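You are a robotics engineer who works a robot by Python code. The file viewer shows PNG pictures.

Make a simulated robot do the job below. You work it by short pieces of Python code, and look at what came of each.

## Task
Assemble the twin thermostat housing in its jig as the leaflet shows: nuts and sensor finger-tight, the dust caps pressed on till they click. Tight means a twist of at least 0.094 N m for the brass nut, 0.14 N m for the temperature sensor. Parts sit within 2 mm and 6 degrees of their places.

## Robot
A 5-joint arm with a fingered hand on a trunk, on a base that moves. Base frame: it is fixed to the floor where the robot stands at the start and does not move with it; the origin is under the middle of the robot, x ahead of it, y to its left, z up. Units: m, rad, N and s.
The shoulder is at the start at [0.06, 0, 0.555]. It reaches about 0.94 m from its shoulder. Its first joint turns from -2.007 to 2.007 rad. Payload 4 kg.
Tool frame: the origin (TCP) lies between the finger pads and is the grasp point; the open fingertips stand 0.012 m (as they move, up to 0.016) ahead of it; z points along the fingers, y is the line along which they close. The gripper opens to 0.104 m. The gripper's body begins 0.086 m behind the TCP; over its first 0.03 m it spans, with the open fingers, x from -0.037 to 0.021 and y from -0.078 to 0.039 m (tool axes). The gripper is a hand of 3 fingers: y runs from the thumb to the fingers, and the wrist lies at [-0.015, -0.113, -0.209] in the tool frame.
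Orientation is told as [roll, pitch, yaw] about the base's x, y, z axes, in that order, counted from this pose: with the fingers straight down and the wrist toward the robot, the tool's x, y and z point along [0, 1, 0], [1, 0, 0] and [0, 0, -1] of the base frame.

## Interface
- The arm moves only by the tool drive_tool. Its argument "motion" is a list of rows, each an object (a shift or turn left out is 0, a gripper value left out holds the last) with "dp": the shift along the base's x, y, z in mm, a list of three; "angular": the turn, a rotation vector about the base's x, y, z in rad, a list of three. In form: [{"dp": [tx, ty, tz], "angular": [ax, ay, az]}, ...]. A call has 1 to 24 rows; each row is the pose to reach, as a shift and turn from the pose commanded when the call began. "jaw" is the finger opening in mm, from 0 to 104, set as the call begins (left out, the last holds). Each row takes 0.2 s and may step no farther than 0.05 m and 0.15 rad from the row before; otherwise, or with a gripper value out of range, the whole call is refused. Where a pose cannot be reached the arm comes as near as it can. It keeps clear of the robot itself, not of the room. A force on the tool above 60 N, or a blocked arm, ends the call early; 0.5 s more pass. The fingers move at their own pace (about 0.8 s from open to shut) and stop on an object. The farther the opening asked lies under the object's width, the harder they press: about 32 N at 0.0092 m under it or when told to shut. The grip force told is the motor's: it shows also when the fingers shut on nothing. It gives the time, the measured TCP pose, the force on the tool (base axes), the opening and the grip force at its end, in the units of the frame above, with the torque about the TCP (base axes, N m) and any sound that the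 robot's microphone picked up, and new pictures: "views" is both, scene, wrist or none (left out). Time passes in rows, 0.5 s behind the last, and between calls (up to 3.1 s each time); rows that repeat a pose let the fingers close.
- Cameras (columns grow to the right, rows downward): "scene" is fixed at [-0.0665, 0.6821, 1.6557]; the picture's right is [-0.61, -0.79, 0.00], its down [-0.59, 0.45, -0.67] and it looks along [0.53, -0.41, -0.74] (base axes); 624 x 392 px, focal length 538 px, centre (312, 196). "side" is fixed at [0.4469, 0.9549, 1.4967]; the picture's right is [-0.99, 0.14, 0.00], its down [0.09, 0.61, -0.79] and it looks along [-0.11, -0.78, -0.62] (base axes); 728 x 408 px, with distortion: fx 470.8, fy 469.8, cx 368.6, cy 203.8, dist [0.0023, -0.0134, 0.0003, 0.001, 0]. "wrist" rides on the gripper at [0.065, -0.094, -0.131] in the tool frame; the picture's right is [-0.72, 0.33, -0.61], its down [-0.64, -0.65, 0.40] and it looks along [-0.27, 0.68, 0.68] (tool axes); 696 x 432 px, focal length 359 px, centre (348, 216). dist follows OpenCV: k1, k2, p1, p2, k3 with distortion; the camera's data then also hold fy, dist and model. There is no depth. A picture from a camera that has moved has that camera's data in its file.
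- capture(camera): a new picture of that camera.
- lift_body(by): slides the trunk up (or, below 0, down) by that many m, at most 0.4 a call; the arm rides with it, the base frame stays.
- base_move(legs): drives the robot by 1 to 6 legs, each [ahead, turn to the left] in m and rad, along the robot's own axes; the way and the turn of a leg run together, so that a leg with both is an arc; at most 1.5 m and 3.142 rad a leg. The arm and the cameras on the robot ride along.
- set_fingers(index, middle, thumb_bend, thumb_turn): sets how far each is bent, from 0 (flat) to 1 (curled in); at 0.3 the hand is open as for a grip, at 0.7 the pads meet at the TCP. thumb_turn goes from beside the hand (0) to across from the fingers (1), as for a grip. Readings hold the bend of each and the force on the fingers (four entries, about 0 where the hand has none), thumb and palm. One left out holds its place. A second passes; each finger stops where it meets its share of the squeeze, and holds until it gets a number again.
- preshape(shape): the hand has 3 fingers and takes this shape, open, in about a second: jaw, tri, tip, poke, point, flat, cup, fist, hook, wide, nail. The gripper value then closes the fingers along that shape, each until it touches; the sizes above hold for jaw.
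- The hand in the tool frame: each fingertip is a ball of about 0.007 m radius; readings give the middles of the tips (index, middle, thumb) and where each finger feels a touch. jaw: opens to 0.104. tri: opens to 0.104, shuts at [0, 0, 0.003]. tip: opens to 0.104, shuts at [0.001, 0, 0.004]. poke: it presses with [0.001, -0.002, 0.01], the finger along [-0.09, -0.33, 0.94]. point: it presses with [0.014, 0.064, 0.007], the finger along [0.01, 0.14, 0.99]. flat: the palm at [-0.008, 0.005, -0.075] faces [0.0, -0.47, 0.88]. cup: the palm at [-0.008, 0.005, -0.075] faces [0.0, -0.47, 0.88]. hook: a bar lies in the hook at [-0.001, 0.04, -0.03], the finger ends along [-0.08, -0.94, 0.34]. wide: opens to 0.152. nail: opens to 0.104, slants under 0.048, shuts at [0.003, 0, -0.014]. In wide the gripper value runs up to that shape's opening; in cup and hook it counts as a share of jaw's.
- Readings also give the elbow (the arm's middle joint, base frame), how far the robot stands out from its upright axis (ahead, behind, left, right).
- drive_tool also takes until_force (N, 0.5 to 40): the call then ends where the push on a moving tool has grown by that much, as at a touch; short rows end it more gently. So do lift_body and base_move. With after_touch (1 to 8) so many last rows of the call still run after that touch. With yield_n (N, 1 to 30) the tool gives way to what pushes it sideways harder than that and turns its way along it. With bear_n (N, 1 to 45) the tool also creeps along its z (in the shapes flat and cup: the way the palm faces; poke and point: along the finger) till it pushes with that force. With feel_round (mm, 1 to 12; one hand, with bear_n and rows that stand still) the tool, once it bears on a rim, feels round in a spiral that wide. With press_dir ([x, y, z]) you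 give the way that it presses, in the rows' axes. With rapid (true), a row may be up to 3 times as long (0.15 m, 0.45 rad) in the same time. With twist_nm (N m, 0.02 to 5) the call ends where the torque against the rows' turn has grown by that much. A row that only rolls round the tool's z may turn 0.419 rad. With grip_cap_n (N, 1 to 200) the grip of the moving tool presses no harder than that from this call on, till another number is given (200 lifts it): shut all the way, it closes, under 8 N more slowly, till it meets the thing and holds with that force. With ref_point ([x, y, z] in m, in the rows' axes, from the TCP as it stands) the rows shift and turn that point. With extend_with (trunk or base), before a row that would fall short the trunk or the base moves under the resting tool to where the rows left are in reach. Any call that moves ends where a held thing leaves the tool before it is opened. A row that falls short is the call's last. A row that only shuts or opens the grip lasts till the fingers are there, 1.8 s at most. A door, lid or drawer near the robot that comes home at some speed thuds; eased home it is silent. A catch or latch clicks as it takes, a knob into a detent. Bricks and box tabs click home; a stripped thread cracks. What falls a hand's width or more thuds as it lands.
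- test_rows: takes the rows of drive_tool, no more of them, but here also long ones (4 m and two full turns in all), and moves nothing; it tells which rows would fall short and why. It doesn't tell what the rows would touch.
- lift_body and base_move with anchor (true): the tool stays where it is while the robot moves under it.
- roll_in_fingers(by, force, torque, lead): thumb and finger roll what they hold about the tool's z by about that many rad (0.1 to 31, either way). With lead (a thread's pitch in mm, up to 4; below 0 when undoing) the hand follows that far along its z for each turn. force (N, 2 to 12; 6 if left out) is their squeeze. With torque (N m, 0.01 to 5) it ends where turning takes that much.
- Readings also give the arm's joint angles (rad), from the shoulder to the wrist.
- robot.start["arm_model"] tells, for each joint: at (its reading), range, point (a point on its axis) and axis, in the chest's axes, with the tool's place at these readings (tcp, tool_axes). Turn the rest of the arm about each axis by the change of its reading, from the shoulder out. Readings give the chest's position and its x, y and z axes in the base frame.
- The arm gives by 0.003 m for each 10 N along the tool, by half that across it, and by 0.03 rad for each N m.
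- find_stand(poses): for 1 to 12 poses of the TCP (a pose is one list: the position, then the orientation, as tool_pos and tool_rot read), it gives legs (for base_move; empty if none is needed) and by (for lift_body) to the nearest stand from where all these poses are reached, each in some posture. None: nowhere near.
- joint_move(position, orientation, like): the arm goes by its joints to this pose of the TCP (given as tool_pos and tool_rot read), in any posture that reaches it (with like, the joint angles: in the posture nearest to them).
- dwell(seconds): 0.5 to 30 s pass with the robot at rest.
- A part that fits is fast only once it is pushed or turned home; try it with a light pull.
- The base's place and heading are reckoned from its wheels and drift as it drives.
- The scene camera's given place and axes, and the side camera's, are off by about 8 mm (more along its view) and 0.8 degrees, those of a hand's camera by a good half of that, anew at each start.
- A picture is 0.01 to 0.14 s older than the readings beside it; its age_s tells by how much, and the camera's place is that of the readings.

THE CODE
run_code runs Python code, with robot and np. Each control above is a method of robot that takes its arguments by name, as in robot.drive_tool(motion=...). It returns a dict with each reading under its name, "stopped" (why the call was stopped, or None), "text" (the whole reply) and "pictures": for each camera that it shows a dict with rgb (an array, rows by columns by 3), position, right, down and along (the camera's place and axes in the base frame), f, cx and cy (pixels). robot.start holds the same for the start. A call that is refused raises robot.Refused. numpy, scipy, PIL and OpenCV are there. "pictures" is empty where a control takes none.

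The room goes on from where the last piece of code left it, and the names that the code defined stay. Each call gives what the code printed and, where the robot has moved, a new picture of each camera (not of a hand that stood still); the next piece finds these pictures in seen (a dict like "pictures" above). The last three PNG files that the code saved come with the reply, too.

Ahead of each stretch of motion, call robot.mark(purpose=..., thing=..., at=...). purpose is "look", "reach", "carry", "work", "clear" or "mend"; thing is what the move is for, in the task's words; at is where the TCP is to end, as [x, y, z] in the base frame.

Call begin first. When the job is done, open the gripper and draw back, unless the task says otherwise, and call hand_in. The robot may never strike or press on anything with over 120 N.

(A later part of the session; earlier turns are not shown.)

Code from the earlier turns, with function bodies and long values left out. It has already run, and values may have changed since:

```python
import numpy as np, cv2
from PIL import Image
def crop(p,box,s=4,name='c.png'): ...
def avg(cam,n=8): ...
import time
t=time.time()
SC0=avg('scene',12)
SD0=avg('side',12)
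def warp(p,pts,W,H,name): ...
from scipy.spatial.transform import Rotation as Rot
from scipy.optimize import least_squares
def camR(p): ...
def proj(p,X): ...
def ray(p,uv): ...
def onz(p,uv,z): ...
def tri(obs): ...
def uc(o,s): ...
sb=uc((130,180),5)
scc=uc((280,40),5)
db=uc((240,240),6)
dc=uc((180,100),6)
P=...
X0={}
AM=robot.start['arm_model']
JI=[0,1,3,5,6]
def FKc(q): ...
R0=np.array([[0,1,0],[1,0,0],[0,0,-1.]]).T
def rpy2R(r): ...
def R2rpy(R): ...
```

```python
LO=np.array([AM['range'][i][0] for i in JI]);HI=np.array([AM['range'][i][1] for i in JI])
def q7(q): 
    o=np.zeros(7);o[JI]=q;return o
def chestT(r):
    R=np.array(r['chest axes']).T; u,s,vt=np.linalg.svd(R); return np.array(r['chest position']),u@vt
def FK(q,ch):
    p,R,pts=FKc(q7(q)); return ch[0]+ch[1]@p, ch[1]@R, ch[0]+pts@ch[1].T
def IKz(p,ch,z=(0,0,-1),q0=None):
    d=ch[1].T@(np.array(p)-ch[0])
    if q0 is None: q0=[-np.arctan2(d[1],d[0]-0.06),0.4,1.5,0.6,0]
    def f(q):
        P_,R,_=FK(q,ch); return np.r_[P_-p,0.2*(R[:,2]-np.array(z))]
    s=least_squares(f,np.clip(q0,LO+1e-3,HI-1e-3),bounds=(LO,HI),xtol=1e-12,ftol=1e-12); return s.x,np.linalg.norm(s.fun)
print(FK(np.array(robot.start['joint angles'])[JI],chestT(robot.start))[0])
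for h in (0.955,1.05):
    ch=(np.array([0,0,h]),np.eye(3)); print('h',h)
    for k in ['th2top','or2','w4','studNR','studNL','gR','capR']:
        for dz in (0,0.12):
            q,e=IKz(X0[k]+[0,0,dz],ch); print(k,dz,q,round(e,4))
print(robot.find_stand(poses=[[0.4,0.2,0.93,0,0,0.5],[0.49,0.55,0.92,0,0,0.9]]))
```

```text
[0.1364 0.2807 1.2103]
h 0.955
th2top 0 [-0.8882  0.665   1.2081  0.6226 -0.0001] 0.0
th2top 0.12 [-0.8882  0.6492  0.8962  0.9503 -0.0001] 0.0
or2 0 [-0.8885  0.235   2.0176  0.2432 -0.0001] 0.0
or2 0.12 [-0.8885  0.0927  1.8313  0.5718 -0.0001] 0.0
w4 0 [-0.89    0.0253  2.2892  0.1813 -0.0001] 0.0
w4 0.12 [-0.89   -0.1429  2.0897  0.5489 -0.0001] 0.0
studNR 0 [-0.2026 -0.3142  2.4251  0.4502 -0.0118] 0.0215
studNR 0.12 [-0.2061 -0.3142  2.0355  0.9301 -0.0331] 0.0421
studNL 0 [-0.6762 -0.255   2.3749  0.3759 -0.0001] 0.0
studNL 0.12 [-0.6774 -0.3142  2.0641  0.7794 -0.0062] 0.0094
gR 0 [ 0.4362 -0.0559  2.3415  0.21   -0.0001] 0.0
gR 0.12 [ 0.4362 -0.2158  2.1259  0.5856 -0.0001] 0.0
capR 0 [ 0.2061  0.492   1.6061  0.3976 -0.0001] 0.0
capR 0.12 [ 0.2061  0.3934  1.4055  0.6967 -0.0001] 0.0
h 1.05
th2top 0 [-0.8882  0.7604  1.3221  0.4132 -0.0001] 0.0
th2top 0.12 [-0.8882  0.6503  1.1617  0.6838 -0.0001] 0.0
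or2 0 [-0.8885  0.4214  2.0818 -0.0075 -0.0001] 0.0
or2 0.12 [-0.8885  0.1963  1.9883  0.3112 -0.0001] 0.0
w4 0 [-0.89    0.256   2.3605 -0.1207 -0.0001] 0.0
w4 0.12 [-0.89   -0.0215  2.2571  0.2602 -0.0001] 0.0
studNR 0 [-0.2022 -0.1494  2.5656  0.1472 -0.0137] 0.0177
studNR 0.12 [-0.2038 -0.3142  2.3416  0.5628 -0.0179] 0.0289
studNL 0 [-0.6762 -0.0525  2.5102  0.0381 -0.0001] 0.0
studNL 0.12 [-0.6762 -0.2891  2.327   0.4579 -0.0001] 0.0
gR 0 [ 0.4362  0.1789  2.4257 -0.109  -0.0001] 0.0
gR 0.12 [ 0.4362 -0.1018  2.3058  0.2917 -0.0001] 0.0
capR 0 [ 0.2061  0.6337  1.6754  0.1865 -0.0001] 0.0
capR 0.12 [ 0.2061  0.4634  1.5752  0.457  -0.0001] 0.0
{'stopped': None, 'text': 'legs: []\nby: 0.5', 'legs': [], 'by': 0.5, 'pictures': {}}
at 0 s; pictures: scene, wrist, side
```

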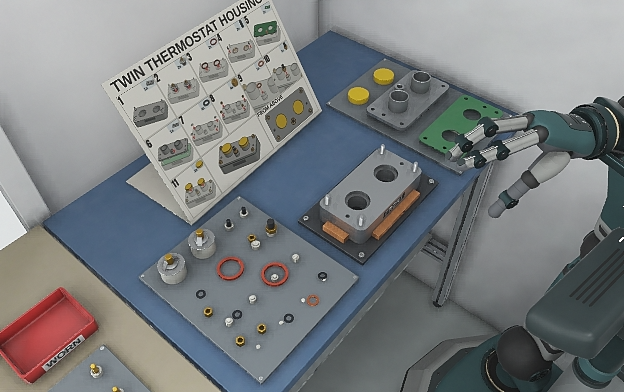

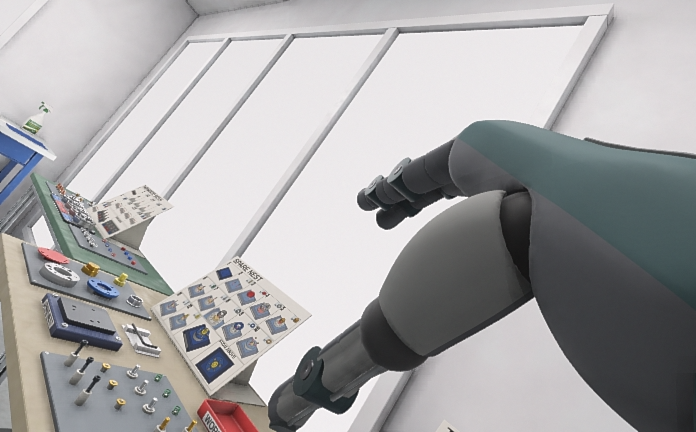

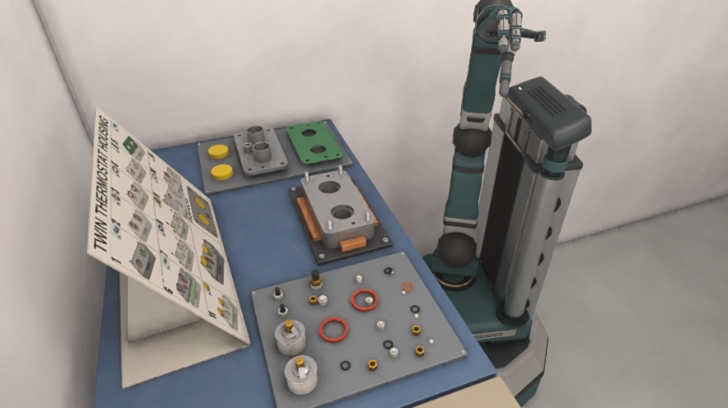

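```python
P.update({'pA':(sb(627,320),db(497,350)),'pB':(sb(827,383),db(714,226)),'pC':(sb(722,485),db(775,358)),'pD':(sb(612,591),db(844,505)),'pE':(sb(495,705),db(923,665)),
'q1':(sb(865,601),db(981,315)),'q2':(sb(756,714),db(1060,454)),'q3':(sb(640,833),db(1148,607)),'q4':(sb(968,497),db(914,193))})
for k in ['pA','pB','pC','pD','pE','q1','q2','q3','q4']:
    a,b=P[k]; X,e=tri([(SC0,a),(SD0,b)]); X0[k]=X; print(k,X,np.round(e,1).ravel())
for a,b in [('n4','pA'),('w2','pE'),('w3','q2'),('cu','q1'),('w4','q4'),('n2','q3'),('n3','q2'),('or2','pC')]:
    d=X0[b]-X0[a]; print(a,b,np.round(np.hypot(*d[:2])*1e3,1),np.round(np.degrees(np.arctan2(d[1],d[0]))),round(d[2]*1e3,1))
st=robot.start; Rt=rpy2R(st['tool_rot']); tips=np.array(st['tool_pos'])+np.array(st['fingertips'])@Rt.T
def show(p,box,s,pts=None,name='a.png',cols=None,lines=None):
    c=crop(p,box,s,name).copy()
    if pts is not None:
        for i,uv in enumerate(pts):
            u,v=(uv[0]-box[0])*s-.5,(uv[1]-box[1])*s-.5
            if abs(u)<1e4 and abs(v)<1e4: cv2.drawMarker(c,(int(round(u)),int(round(v))),(255,0,255),cv2.MARKER_CROSS,9,1)
    if lines is not None:
        for L in lines:
            cv2.polylines(c,[np.int32(np.round(((np.array(L)-box[:2])*s-.5)*16))],False,(0,255,0),1,cv2.LINE_AA,4)
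    Image.fromarray(c).save(name); return c
show(SC0,(430,90,624,230),6,proj(SC0,tips),'a.png');show(SD0,(470,0,570,110),8,proj(SD0,tips),'b.png')
W0=st['pictures']['wrist'];show(W0,(250,100,696,432),3,proj(W0,tips),'c.png');print(proj(W0,tips))
```

```text
pA [0.4513 0.4112 0.8791] [-0.9  3.9 -2.4 -3.5]
pB [0.3846 0.372  0.8794] [-1.   4.5 -2.6 -3.7]
pC [0.3736 0.4247 0.8784] [-1.1  4.2 -2.6 -3.5]
pD [0.3625 0.4771 0.8775] [-1.3  4.4 -2.8 -3.7]
pE [0.3507 0.5299 0.8776] [-1.4  4.3 -2.9 -3.8]
q1 [0.3111 0.4111 0.8714] [-1.2  4.4 -2.6 -3.5]
q2 [0.2996 0.464  0.8713] [-1.3  4.5 -2.8 -3.6]
q3 [0.2882 0.5168 0.8718] [-1.5  4.6 -3.  -3.8]
q4 [0.3216 0.359  0.8709] [-1.1  4.7 -2.7 -3.7]
n4 pA 17.1 169.0 1.0
w2 pE 18.7 108.0 7.0
w3 q2 14.8 88.0 1.0
cu q1 16.2 53.0 0.9
w4 q4 7.9 156.0 -0.7
n2 q3 28.8 -143.0 -7.3
n3 q2 32.8 -105.0 -7.8
or2 pC 9.4 143.0 5.6
[[366.0648 204.6886]
 [385.0387 220.7274]
 [287.3379 411.1912]]
at 0 s; pictures: a.png, b.png, c.png
```

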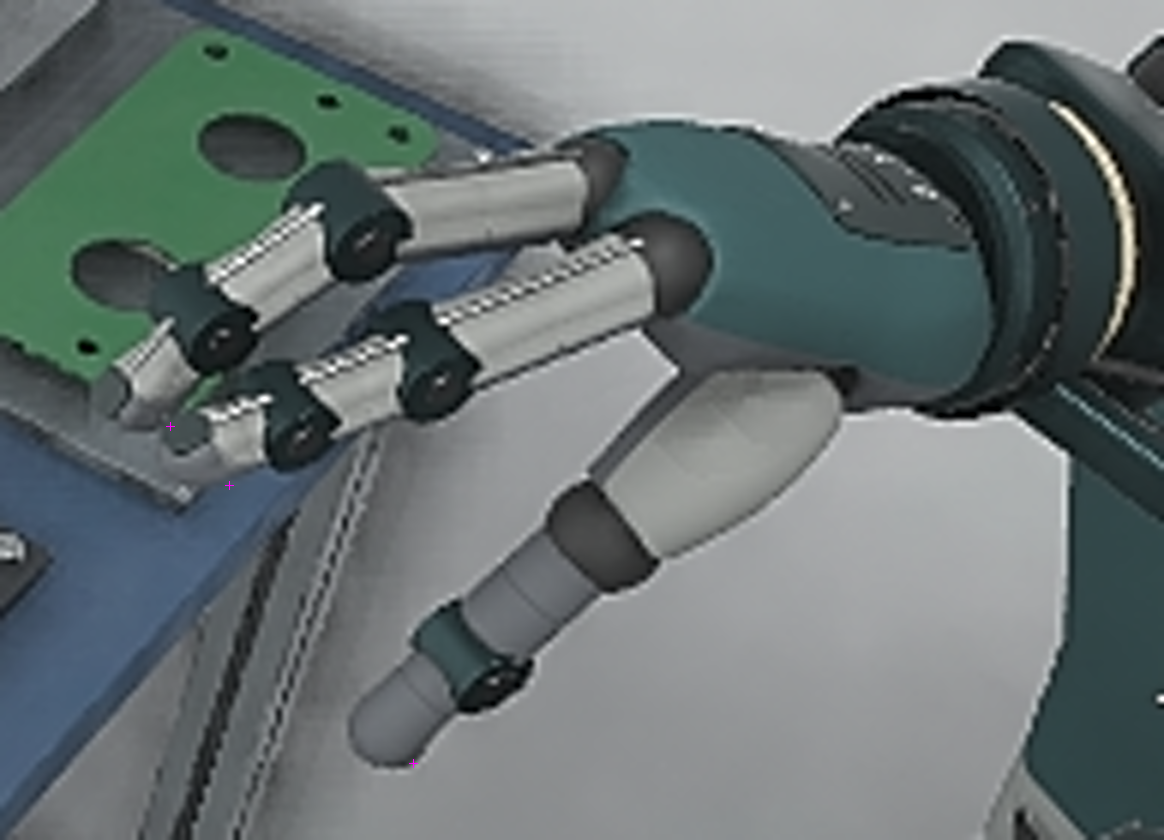

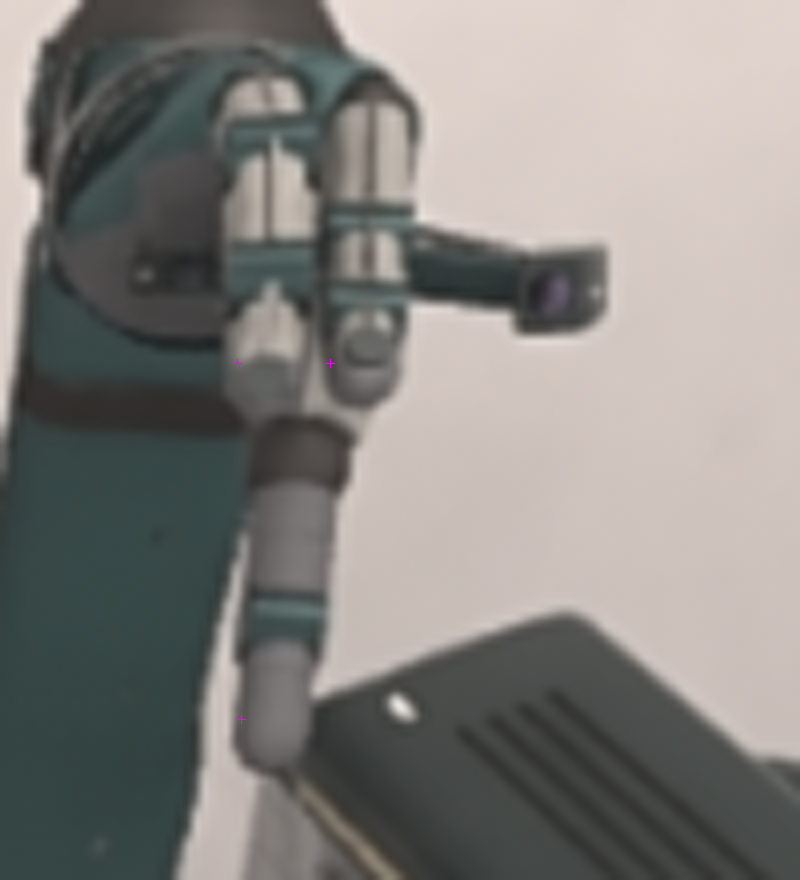

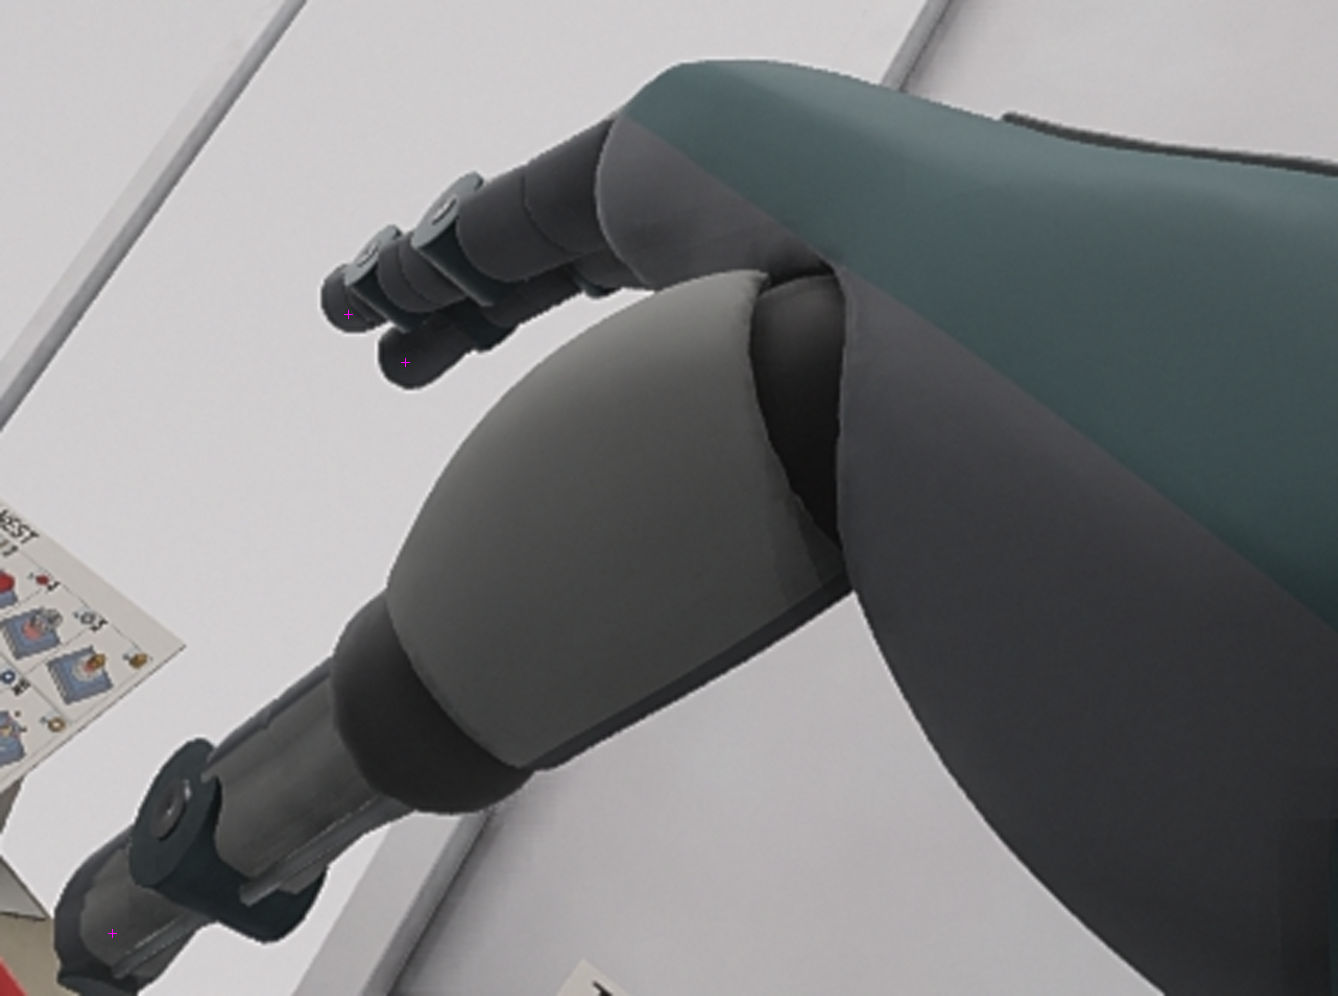

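```python
s1=uc((380,80),4);s2=uc((400,0),3)
for z in (0.1,0.2,0.3):
    print(z,[np.round(onz(SC0,s1(*uv),z)[:2],3) for uv in [(80,1245),(113,1160),(255,1043),(440,1020)]],[np.round(onz(SD0,s2(*uv),z)[:2],3) for uv in [(400,935),(443,1012),(432,1115),(350,1200)]])
def uvb(X): 
    a=np.radians(12.1); X=np.array(X); return np.array([np.cos(a)*X[0]+np.sin(a)*X[1],-np.sin(a)*X[0]+np.cos(a)*X[1]])
for uv in [(230,905),(100,765),(280,878),(480,1005)]: print(uv,uvb(onz(SC0,s1(*uv),0)))
for uv in [(475,738),(715,662)]: print(uv,uvb(onz(SD0,s2(*uv),0)))
c=crop(SC0,(260,230,624,392),4,'a.png'); Image.fromarray(np.uint8(255*(c/255.)**0.6)).save('a.png')
c=crop(SD0,(400,200,640,408),5,'b.png'); Image.fromarray(np.uint8(255*(c/255.)**0.6)).save('b.png')
```

```text
0.1 [array([0.275, 0.091]), array([0.307, 0.026]), array([ 0.308, -0.129]), array([ 0.232, -0.259])] [array([-0.322, -0.08 ]), array([-0.325,  0.036]), array([-0.253,  0.162]), array([-0.125,  0.244])]
0.2 [array([0.253, 0.129]), array([0.283, 0.068]), array([ 0.284, -0.077]), array([ 0.213, -0.199])] [array([-0.267, -0.006]), array([-0.27 ,  0.102]), array([-0.203,  0.219]), array([-0.084,  0.295])]
0.3 [array([0.231, 0.167]), array([0.259, 0.11 ]), array([ 0.26 , -0.025]), array([ 0.194, -0.138])] [array([-0.212,  0.068]), array([-0.214,  0.167]), array([-0.153,  0.276]), array([-0.043,  0.346])]
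(230, 905) [ 0.371  -0.3466]
(100, 765) [ 0.5392 -0.396 ]
(280, 878) [ 0.3515 -0.3984]
(480, 1005) [ 0.1594 -0.3997]
(475, 738) [-0.7412 -0.353 ]
(715, 662) [-1.2291 -0.3669]
at 0 s; pictures: a.png, b.png
```

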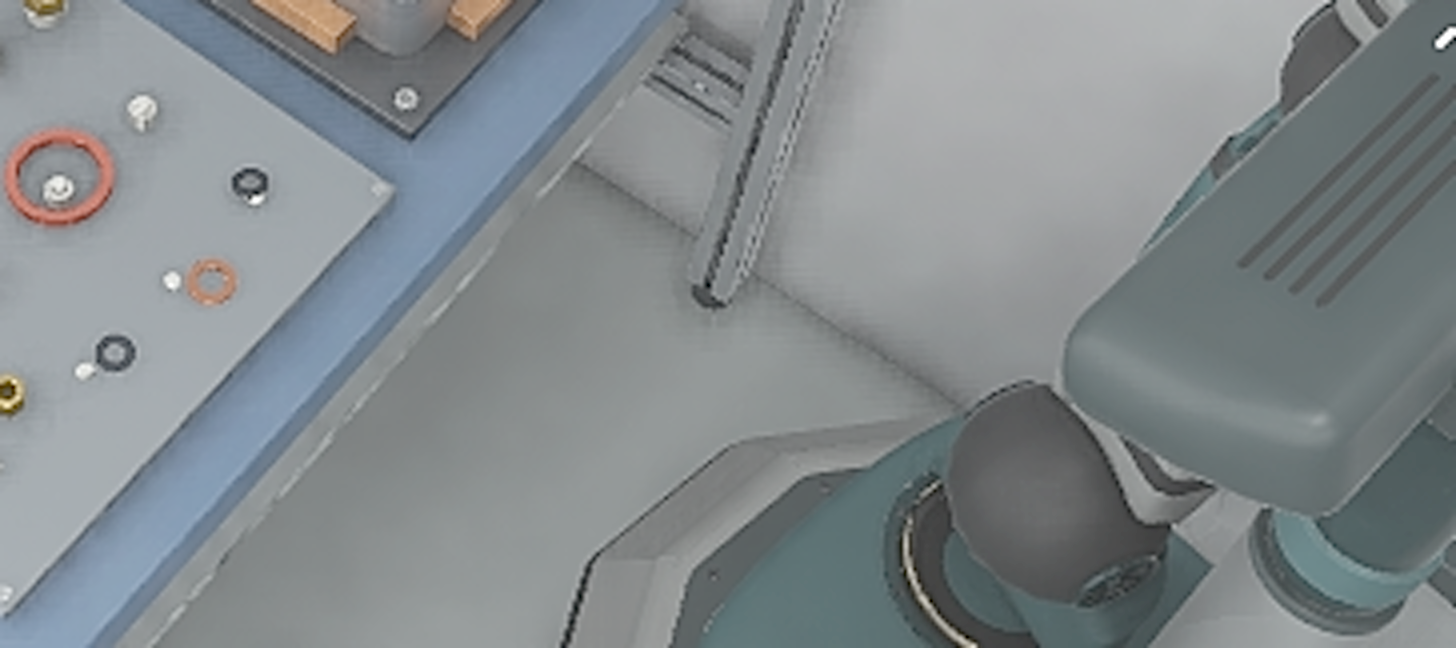

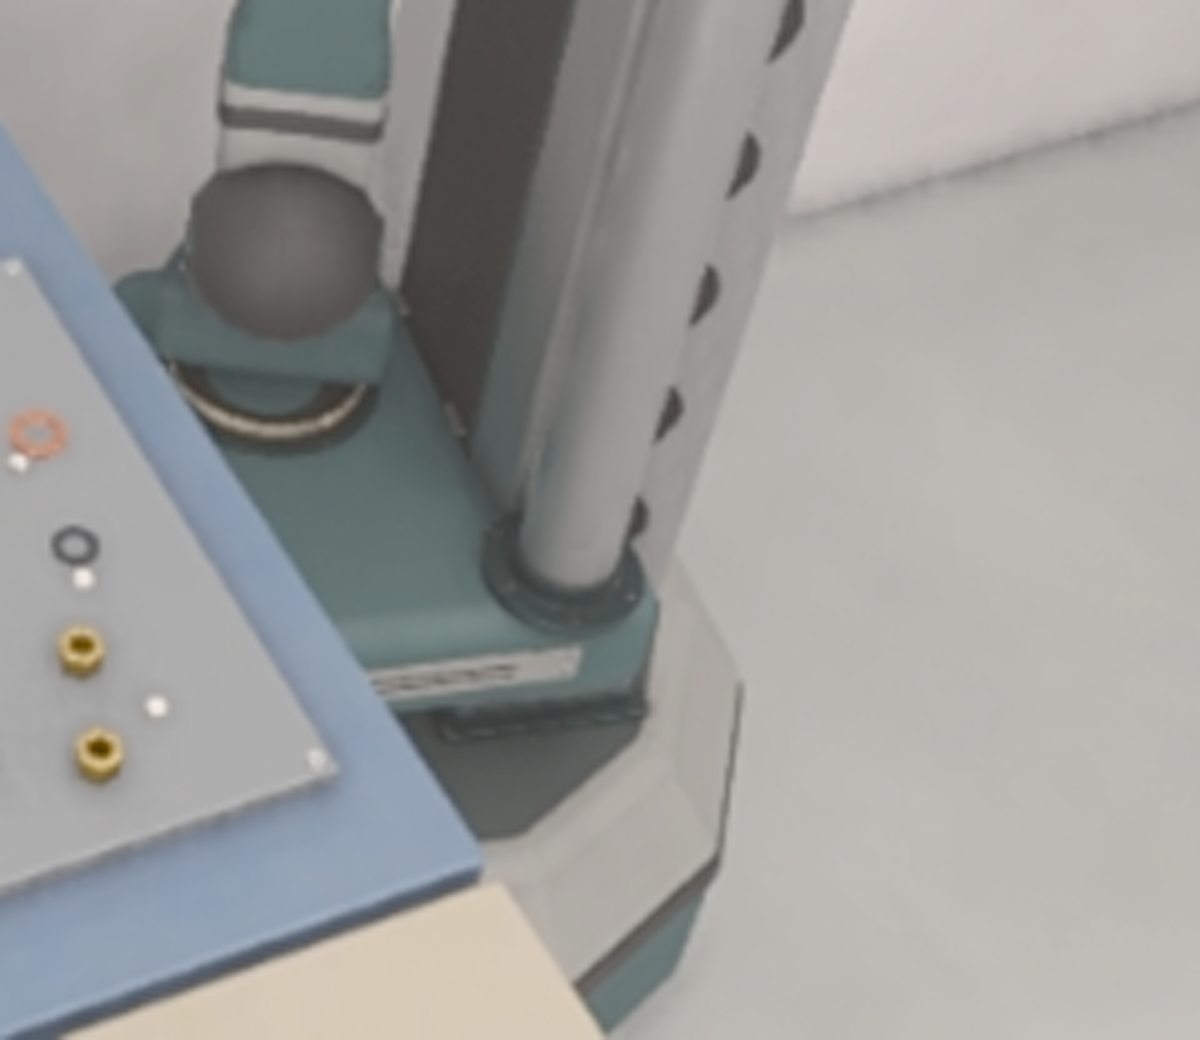

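```python
LOG=[]; CUR=[robot.start]
def rep(r,tag=''):
    CUR[0]=r if 'tool_pos' in r else CUR[0]; LOG.append((tag,r))
    ks=['clock','tool_pos','tool_rot','contact_force','ft_torque','finger_gap','grasp_force']
    print(tag,'|',' '.join(f"{k.split('_')[-1] if k!='grasp_force' else 'grip'}={r.get(k)}" for k in ks),'STOP:' if r['stopped'] else '',r['stopped'] or '')
    known=('clock','tool_pos','tool_rot','contact_force','ft_torque','finger_gap','grasp_force','shape','bend','finger forces','fingertips','joint angles','elbow','trunk travel','robot x','stands out','chest ')
    for l in r['text'].split('\n'):
        if l.strip() and not l.startswith(known): print('   ',l)
    return r
robot.mark(purpose='reach',thing='thermostat',at=[0.505,0.487,0.92])
r=rep(robot.base_move(legs=[[-0.122,0],[0,1.361],[0.287,0]]),'base')
if not r['stopped']:
    r=rep(robot.lift_body(by=0.4),'lift')
print(r['text'])
```

```text
base | clock=6.4 pos=[-0.3328, 0.4656, 1.2112] rot=[0.166, -0.99, 2.517] force=[0.9, 0.3, 0.9] torque=[-0.04, -0.03, 0.01] gap=0.1035 grip=0.0  
lift | clock=11.7 pos=[-0.3341, 0.4662, 1.6094] rot=[0.166, -0.989, 2.517] force=[0.4, 0.1, 0.1] torque=[-0.02, -0.02, 0.03] gap=0.1035 grip=0.0  
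clock: 11.7
tool_pos: [-0.3341, 0.4662, 1.6094]
tool_rot: [0.166, -0.989, 2.517]
contact_force: [0.4, 0.1, 0.1]
ft_torque: [-0.02, -0.02, 0.03]
finger_gap: 0.1035
grasp_force: 0.0
shape: jaw
bend: [0.3, 0.3, 0.3, 0.97]
finger forces: [0.0, 0.0, 0.0, 0.0, 0.0, 0.1]
fingertips: [[0.0054, 0.0571, 0.0035], [-0.011, 0.0592, 0.0045], [0.0, -0.0588, 0.0024]]
joint angles: [-1.244, -0.286, 0.0, 0.716, 0.0, 1.07, 0.091]
elbow: [-0.016, 0.3144, 1.2883]
trunk travel left (down, up): [-0.468, 0.522]
robot x, y, heading: [-0.0791, 0.287, 1.404]
stands out: [0.286, 0.286, 0.326, 0.326]
chest position: [-0.0781, 0.2869, 0.9538]
chest axes: [[0.1636, 0.9865, 0.0], [-0.9865, 0.1636, -0.0003], [-0.0003, 0.0001, 1.0]]
at 12 s; pictures: scene, wrist, side
```

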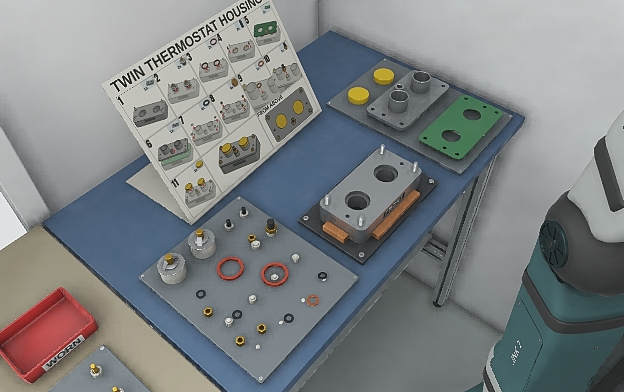

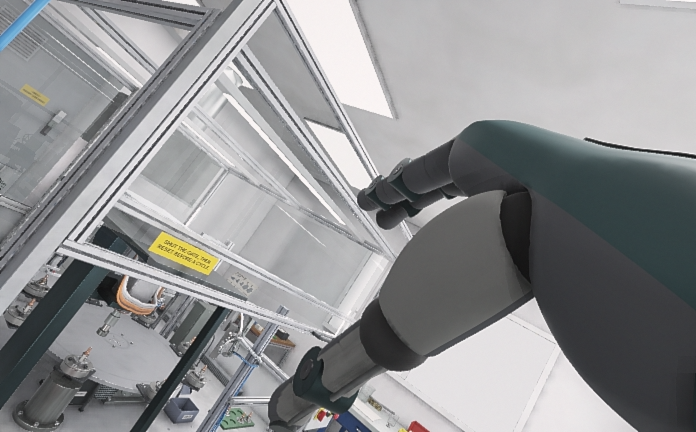

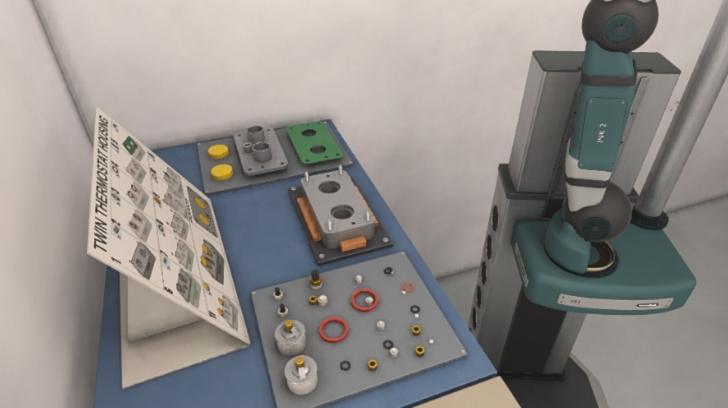

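```python
SC1=avg('scene',8); SD1=avg('side',8)
def poseof(r): return np.array(r['tool_pos']),rpy2R(r['tool_rot'])
def qof(r): return np.array(r['joint angles'])[JI]
# nominal wrist camera in tool frame
pT,RT=poseof(robot.start); CAMp=RT.T@(W0['position']-pT); CAMR=camR(W0)@RT
print(CAMp,CAMR)
def wcam(p,R): 
    M=CAMR@R.T; return dict(position=p+R@CAMp,right=M[0],down=M[1],along=M[2],f=359.,cx=348.,cy=216.)
def rows_from(poses,p0,R0_):
    return [dict(dp=[float(x) for x in (p-p0)*1e3],angular=[float(x) for x in Rot.from_matrix(R@R0_.T).as_rotvec()]) for p,R in poses]
def stepmax(poses,p0,R0_):
    L=[(p0,R0_)]+poses
    return max(np.linalg.norm(a[0]-b[0]) for a,b in zip(L,L[1:])),max(Rot.from_matrix(a[1]@b[1].T).magnitude() for a,b in zip(L,L[1:]))
ch=chestT(CUR[0]); q0=qof(CUR[0]); print(FK(q0,ch)[0],CUR[0]['tool_pos'])
for tp in [(0.33,0.40,1.06),(0.40,0.44,1.03),(0.505,0.487,0.97)]:
    q,e=IKz(tp,ch); p,R,_=FK(q,ch); c=wcam(p,R)
    im=W0['rgb'].copy()
    for k,X in X0.items():
        u,v=proj(c,X)[0]
        if (X-c['position'])@c['along']>0 and 0<u<696 and 0<v<432: cv2.circle(im,(int(u),int(v)),2,(255,0,0),-1); cv2.putText(im,k,(int(u),int(v)),0,0.35,(0,0,255))
    Image.fromarray(im).save('v%d.png'%int(tp[0]*100)); print(q,e)
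```

```text
[ 0.0664 -0.0949 -0.1306] [[-0.7182  0.3248 -0.6154]
 [-0.6402 -0.655   0.4015]
 [-0.2726  0.6823  0.6783]]
[-0.3337  0.4674  1.6108] [-0.3341, 0.4662, 1.6094]
[ 1.3093 -0.3097  2.0397  0.7658  0.0002] 3.162182673917397e-07
[ 1.2399 -0.0751  1.9085  0.6625  0.0002] 7.212355414464718e-10
[1.1908 0.2861 1.6442 0.5655 0.0002] 9.560985273893717e-13
at 12 s; pictures: v33.png, v40.png, v50.png
```

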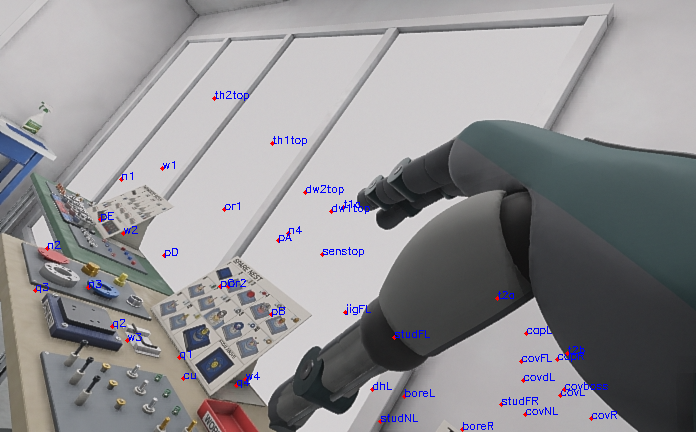

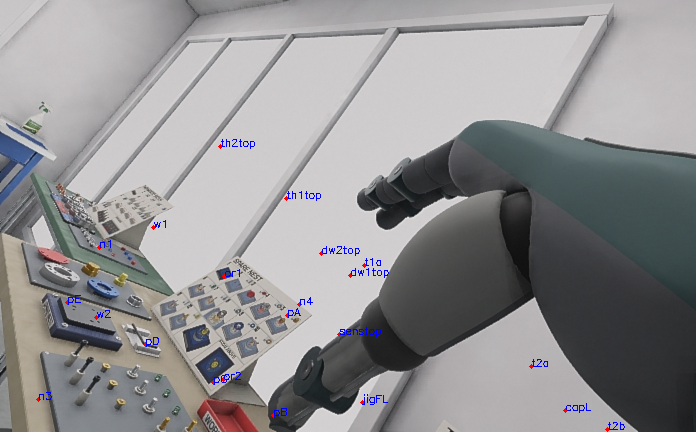

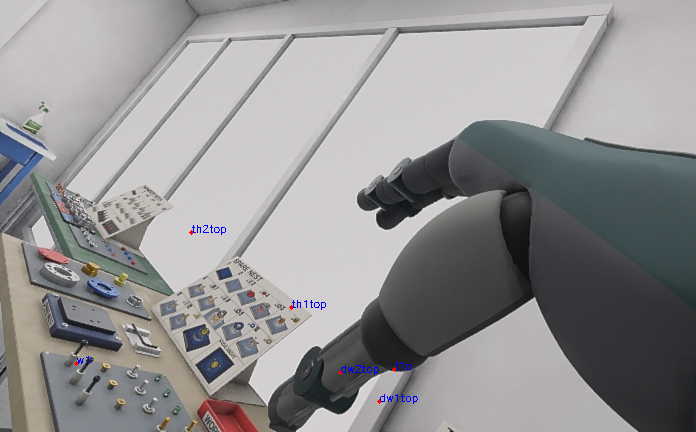

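```python
q1,e=IKz((0.345,0.41,1.06),ch); print(q1,e)
p0,R0_=poseof(CUR[0])
n=24; ss=np.linspace(0,1,n+1)[1:]
ss=0.75*ss+0.25*(3*ss**2-2*ss**3)
poses=[FK(q0+(q1-q0)*s,ch)[:2] for s in ss]
pf,Rf,_=FK(q0,ch)
print(stepmax(poses,pf,Rf)); print(np.array([p for p,R in poses])[::3])
rows=rows_from(poses,pf,Rf)
t=robot.test_rows(motion=rows); print(t['text'])
```

```text
[ 1.2889 -0.2607  1.999   0.7576  0.0002] 4.539803599917886e-08
(np.float64(0.06023547282561645), 0.125976113697216)
[[-0.3344  0.4964  1.598 ]
 [-0.3106  0.5974  1.55  ]
 [-0.2347  0.6995  1.488 ]
 [-0.1064  0.7689  1.4143]
 [ 0.0501  0.7764  1.3329]
 [ 0.1956  0.7154  1.2494]
 [ 0.2966  0.6061  1.1698]
 [ 0.3413  0.4835  1.0995]]
every row is in reach
fingertips at the last pose, as now bent (base frame): [[0.403, 0.421, 1.057], [0.406, 0.405, 1.056], [0.287, 0.402, 1.058]]
at 12 s; pictures: scene, wrist, side
```

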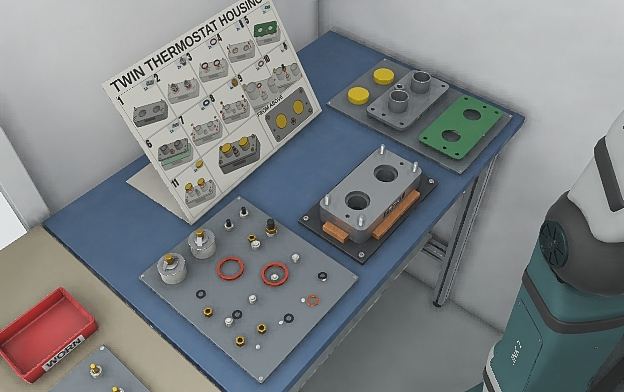

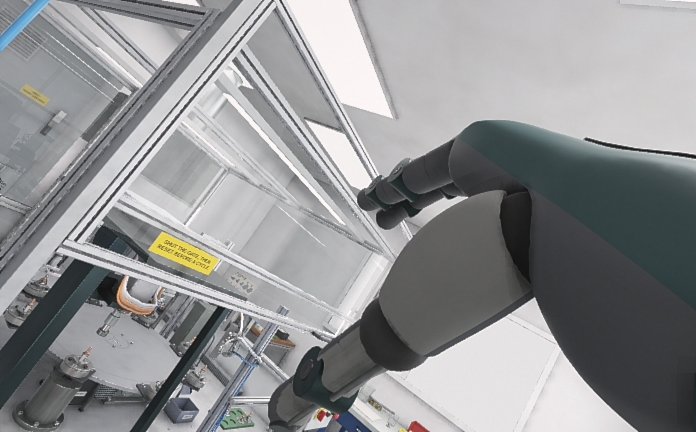

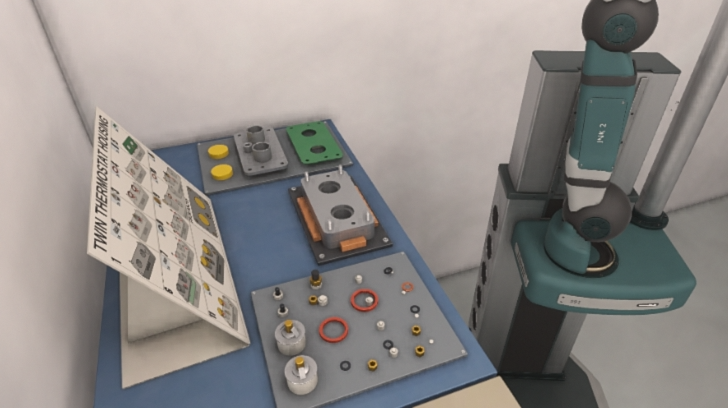

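```python
def resample(dense,dmax=0.048,amax=0.14,nmin=1):
    c=[0]
    for a,b in zip(dense,dense[1:]): c.append(c[-1]+max(np.linalg.norm(a[0]-b[0])/dmax,Rot.from_matrix(a[1]@b[1].T).magnitude()/amax))
    c=np.array(c); n=max(nmin,int(np.ceil(c[-1]))); idx=np.interp(np.linspace(0,c[-1],n+1)[1:],c,np.arange(len(c))); return idx/(len(c)-1)
def qs(s,k): 
    w=np.array([s,s,s**k,s,s]); return q0+(q1-q0)*w
for k in (1.5,2,2.5):
    dense=[FK(qs(s,k),ch)[:2] for s in np.linspace(0,1,200)]
    ss=resample(dense,0.0495,0.148); print(k,len(ss))
    if len(ss)<=24: break
poses=[FK(qs(s,k),ch)[:2] for s in ss]; print(np.array([p for p,R in poses])[::3],stepmax(poses,pf,Rf))
rows=rows_from(poses,pf,Rf)
if len(rows)<=24:
    r=rep(robot.drive_tool(motion=rows,jaw=40),'swing'); print(r['text']); print(poses[-1][0],R2rpy(poses[-1][1]))
```

```text
1.5 25
2 25
2.5 25
[[-0.3147  0.5053  1.6141]
 [-0.2312  0.606   1.6142]
 [-0.113   0.6823  1.5896]
 [ 0.0182  0.7178  1.5392]
 [ 0.1445  0.7102  1.4683]
 [ 0.2512  0.6647  1.3811]
 [ 0.3258  0.5907  1.2811]
 [ 0.359   0.5007  1.1723]
 [ 0.345   0.41    1.06  ]] (np.float64(0.04854112170770508), 0.1451771716402804)
at 12 s; pictures: none, as the robot has not moved
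```

```python
for z in (1.08,1.09,1.10):
    q1,e=IKz((0.355,0.42,z),ch)
    dense=[FK(qs(s,1.6),ch)[:2] for s in np.linspace(0,1,200)]
    ss=resample(dense,0.0497,0.149); print(z,len(ss),q1)
    if len(ss)<=24: break
poses=[FK(qs(s,1.6),ch)[:2] for s in ss]; print(stepmax(poses,pf,Rf))
rows=rows_from(poses,pf,Rf)
if len(rows)<=24:
    r=rep(robot.drive_tool(motion=rows,jaw=40),'swing'); print(r['text']); print(poses[-1][0],R2rpy(poses[-1][1]))
```

```text
1.08 24 [ 1.2685 -0.2287  1.915   0.8096  0.0002]
(np.float64(0.04934948953408878), 0.14797830994484187)
swing | clock=17.1 pos=[0.3564, 0.4202, 1.079] rot=[0.002, -0.003, 0.138] force=[-0.5, 0.0, -0.7] torque=[0.03, -0.01, 0.0] gap=0.0404 grip=0.0  
    joints allow a turn about the tool's z of: [0.0, 0.0]
clock: 17.1
tool_pos: [0.3564, 0.4202, 1.079]
tool_rot: [0.002, -0.003, 0.138]
contact_force: [-0.5, 0.0, -0.7]
ft_torque: [0.03, -0.01, 0.0]
finger_gap: 0.0404
grasp_force: 0.0
shape: jaw
bend: [0.55, 0.55, 0.55, 1.0]
finger forces: [0.0, 0.0, 0.0, 0.0, 0.1, 0.0]
fingertips: [[0.0058, 0.0276, 0.0045], [-0.0108, 0.0267, 0.004], [0.0001, -0.028, 0.0036]]
joint angles: [1.265, -0.227, 0.0, 1.915, 0.0, 0.805, 0.002]
elbow: [-0.1073, 0.3378, 1.2911]
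joints allow a turn about the tool's z of: [0.0, 0.0]
trunk travel left (down, up): [-0.468, 0.522]
robot x, y, heading: [-0.0791, 0.287, 1.404]
stands out: [0.286, 0.286, 0.326, 0.472]
chest position: [-0.0778, 0.2868, 0.9539]
chest axes: [[0.1636, 0.9865, 0.0], [-0.9865, 0.1636, 0.0], [0.0, 0.0, 1.0]]
[0.355 0.42  1.08 ] [-0.      0.      0.1378]
at 17 s; pictures: scene, wrist, side
```

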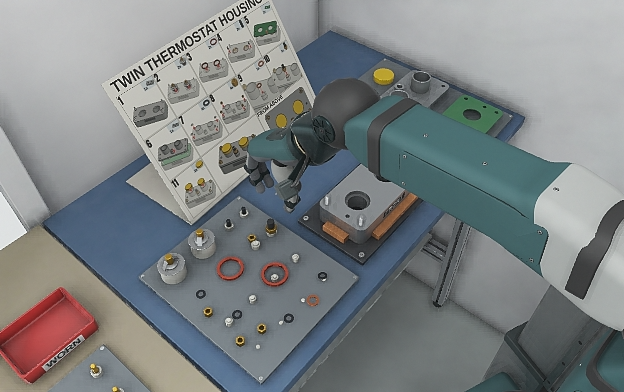

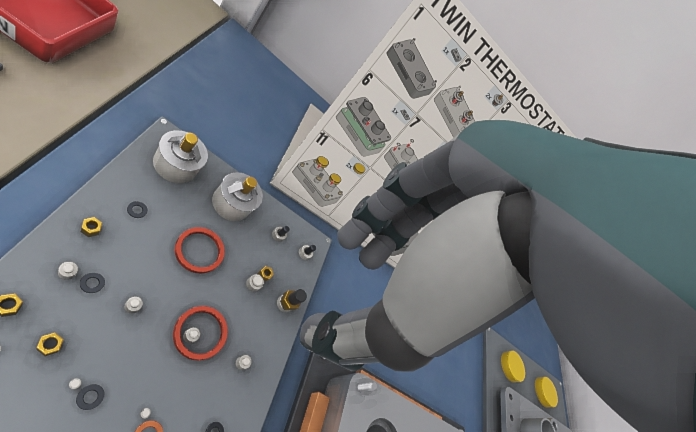

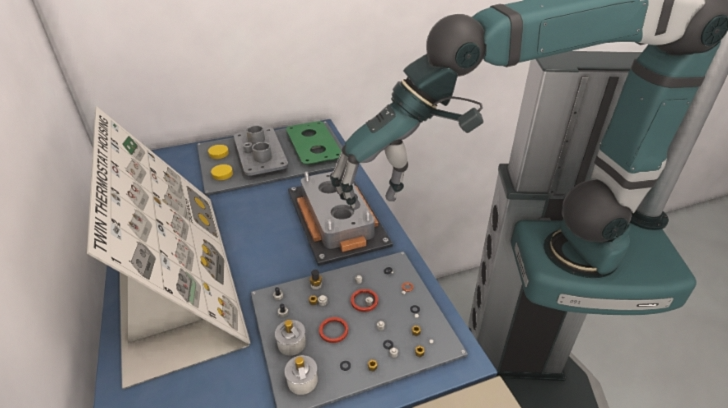

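```python
VIEWS=[]
def snap(n=3,tag=''):
    rs=[robot.capture(camera='wrist') for i in range(n)]
    ps=[q['pictures']['wrist'] for q in rs]
    p=dict(ps[0]); p['f32']=np.mean([q['rgb'].astype(np.float32) for q in ps],0); p['rgb']=np.clip(p['f32']+0.5,0,255).astype(np.uint8)
    p['r']=CUR[0]; p['tag']=tag; p['poss']=[q['position'] for q in ps]; VIEWS.append(p); return p
V=snap(4,'tray1'); print(V['poss'], robot.capture(camera='wrist')['text'])
pT,RT=poseof(CUR[0]); print(RT.T@(V['position']-pT), camR(V)@RT)
SC2=avg('scene',4);SD2=avg('side',4)
show(V,(0,100,348,432),4,proj(V,np.array(list(X0.values()))),'a.png')
crop(V,(140,110,330,330),6,'b.png');crop(V,(270,0,580,240),4,'c.png')
```

```text
[array([0.2536, 0.4715, 1.2094]), array([0.2536, 0.4715, 1.2094]), array([0.2536, 0.4715, 1.2094]), array([0.2536, 0.4715, 1.2094])] taken
[ 0.0652 -0.0944 -0.1306] [[-0.7183  0.327  -0.6141]
 [-0.6422 -0.651   0.4046]
 [-0.2675  0.685   0.6776]]
at 17 s; pictures: a.png, b.png, c.png
```

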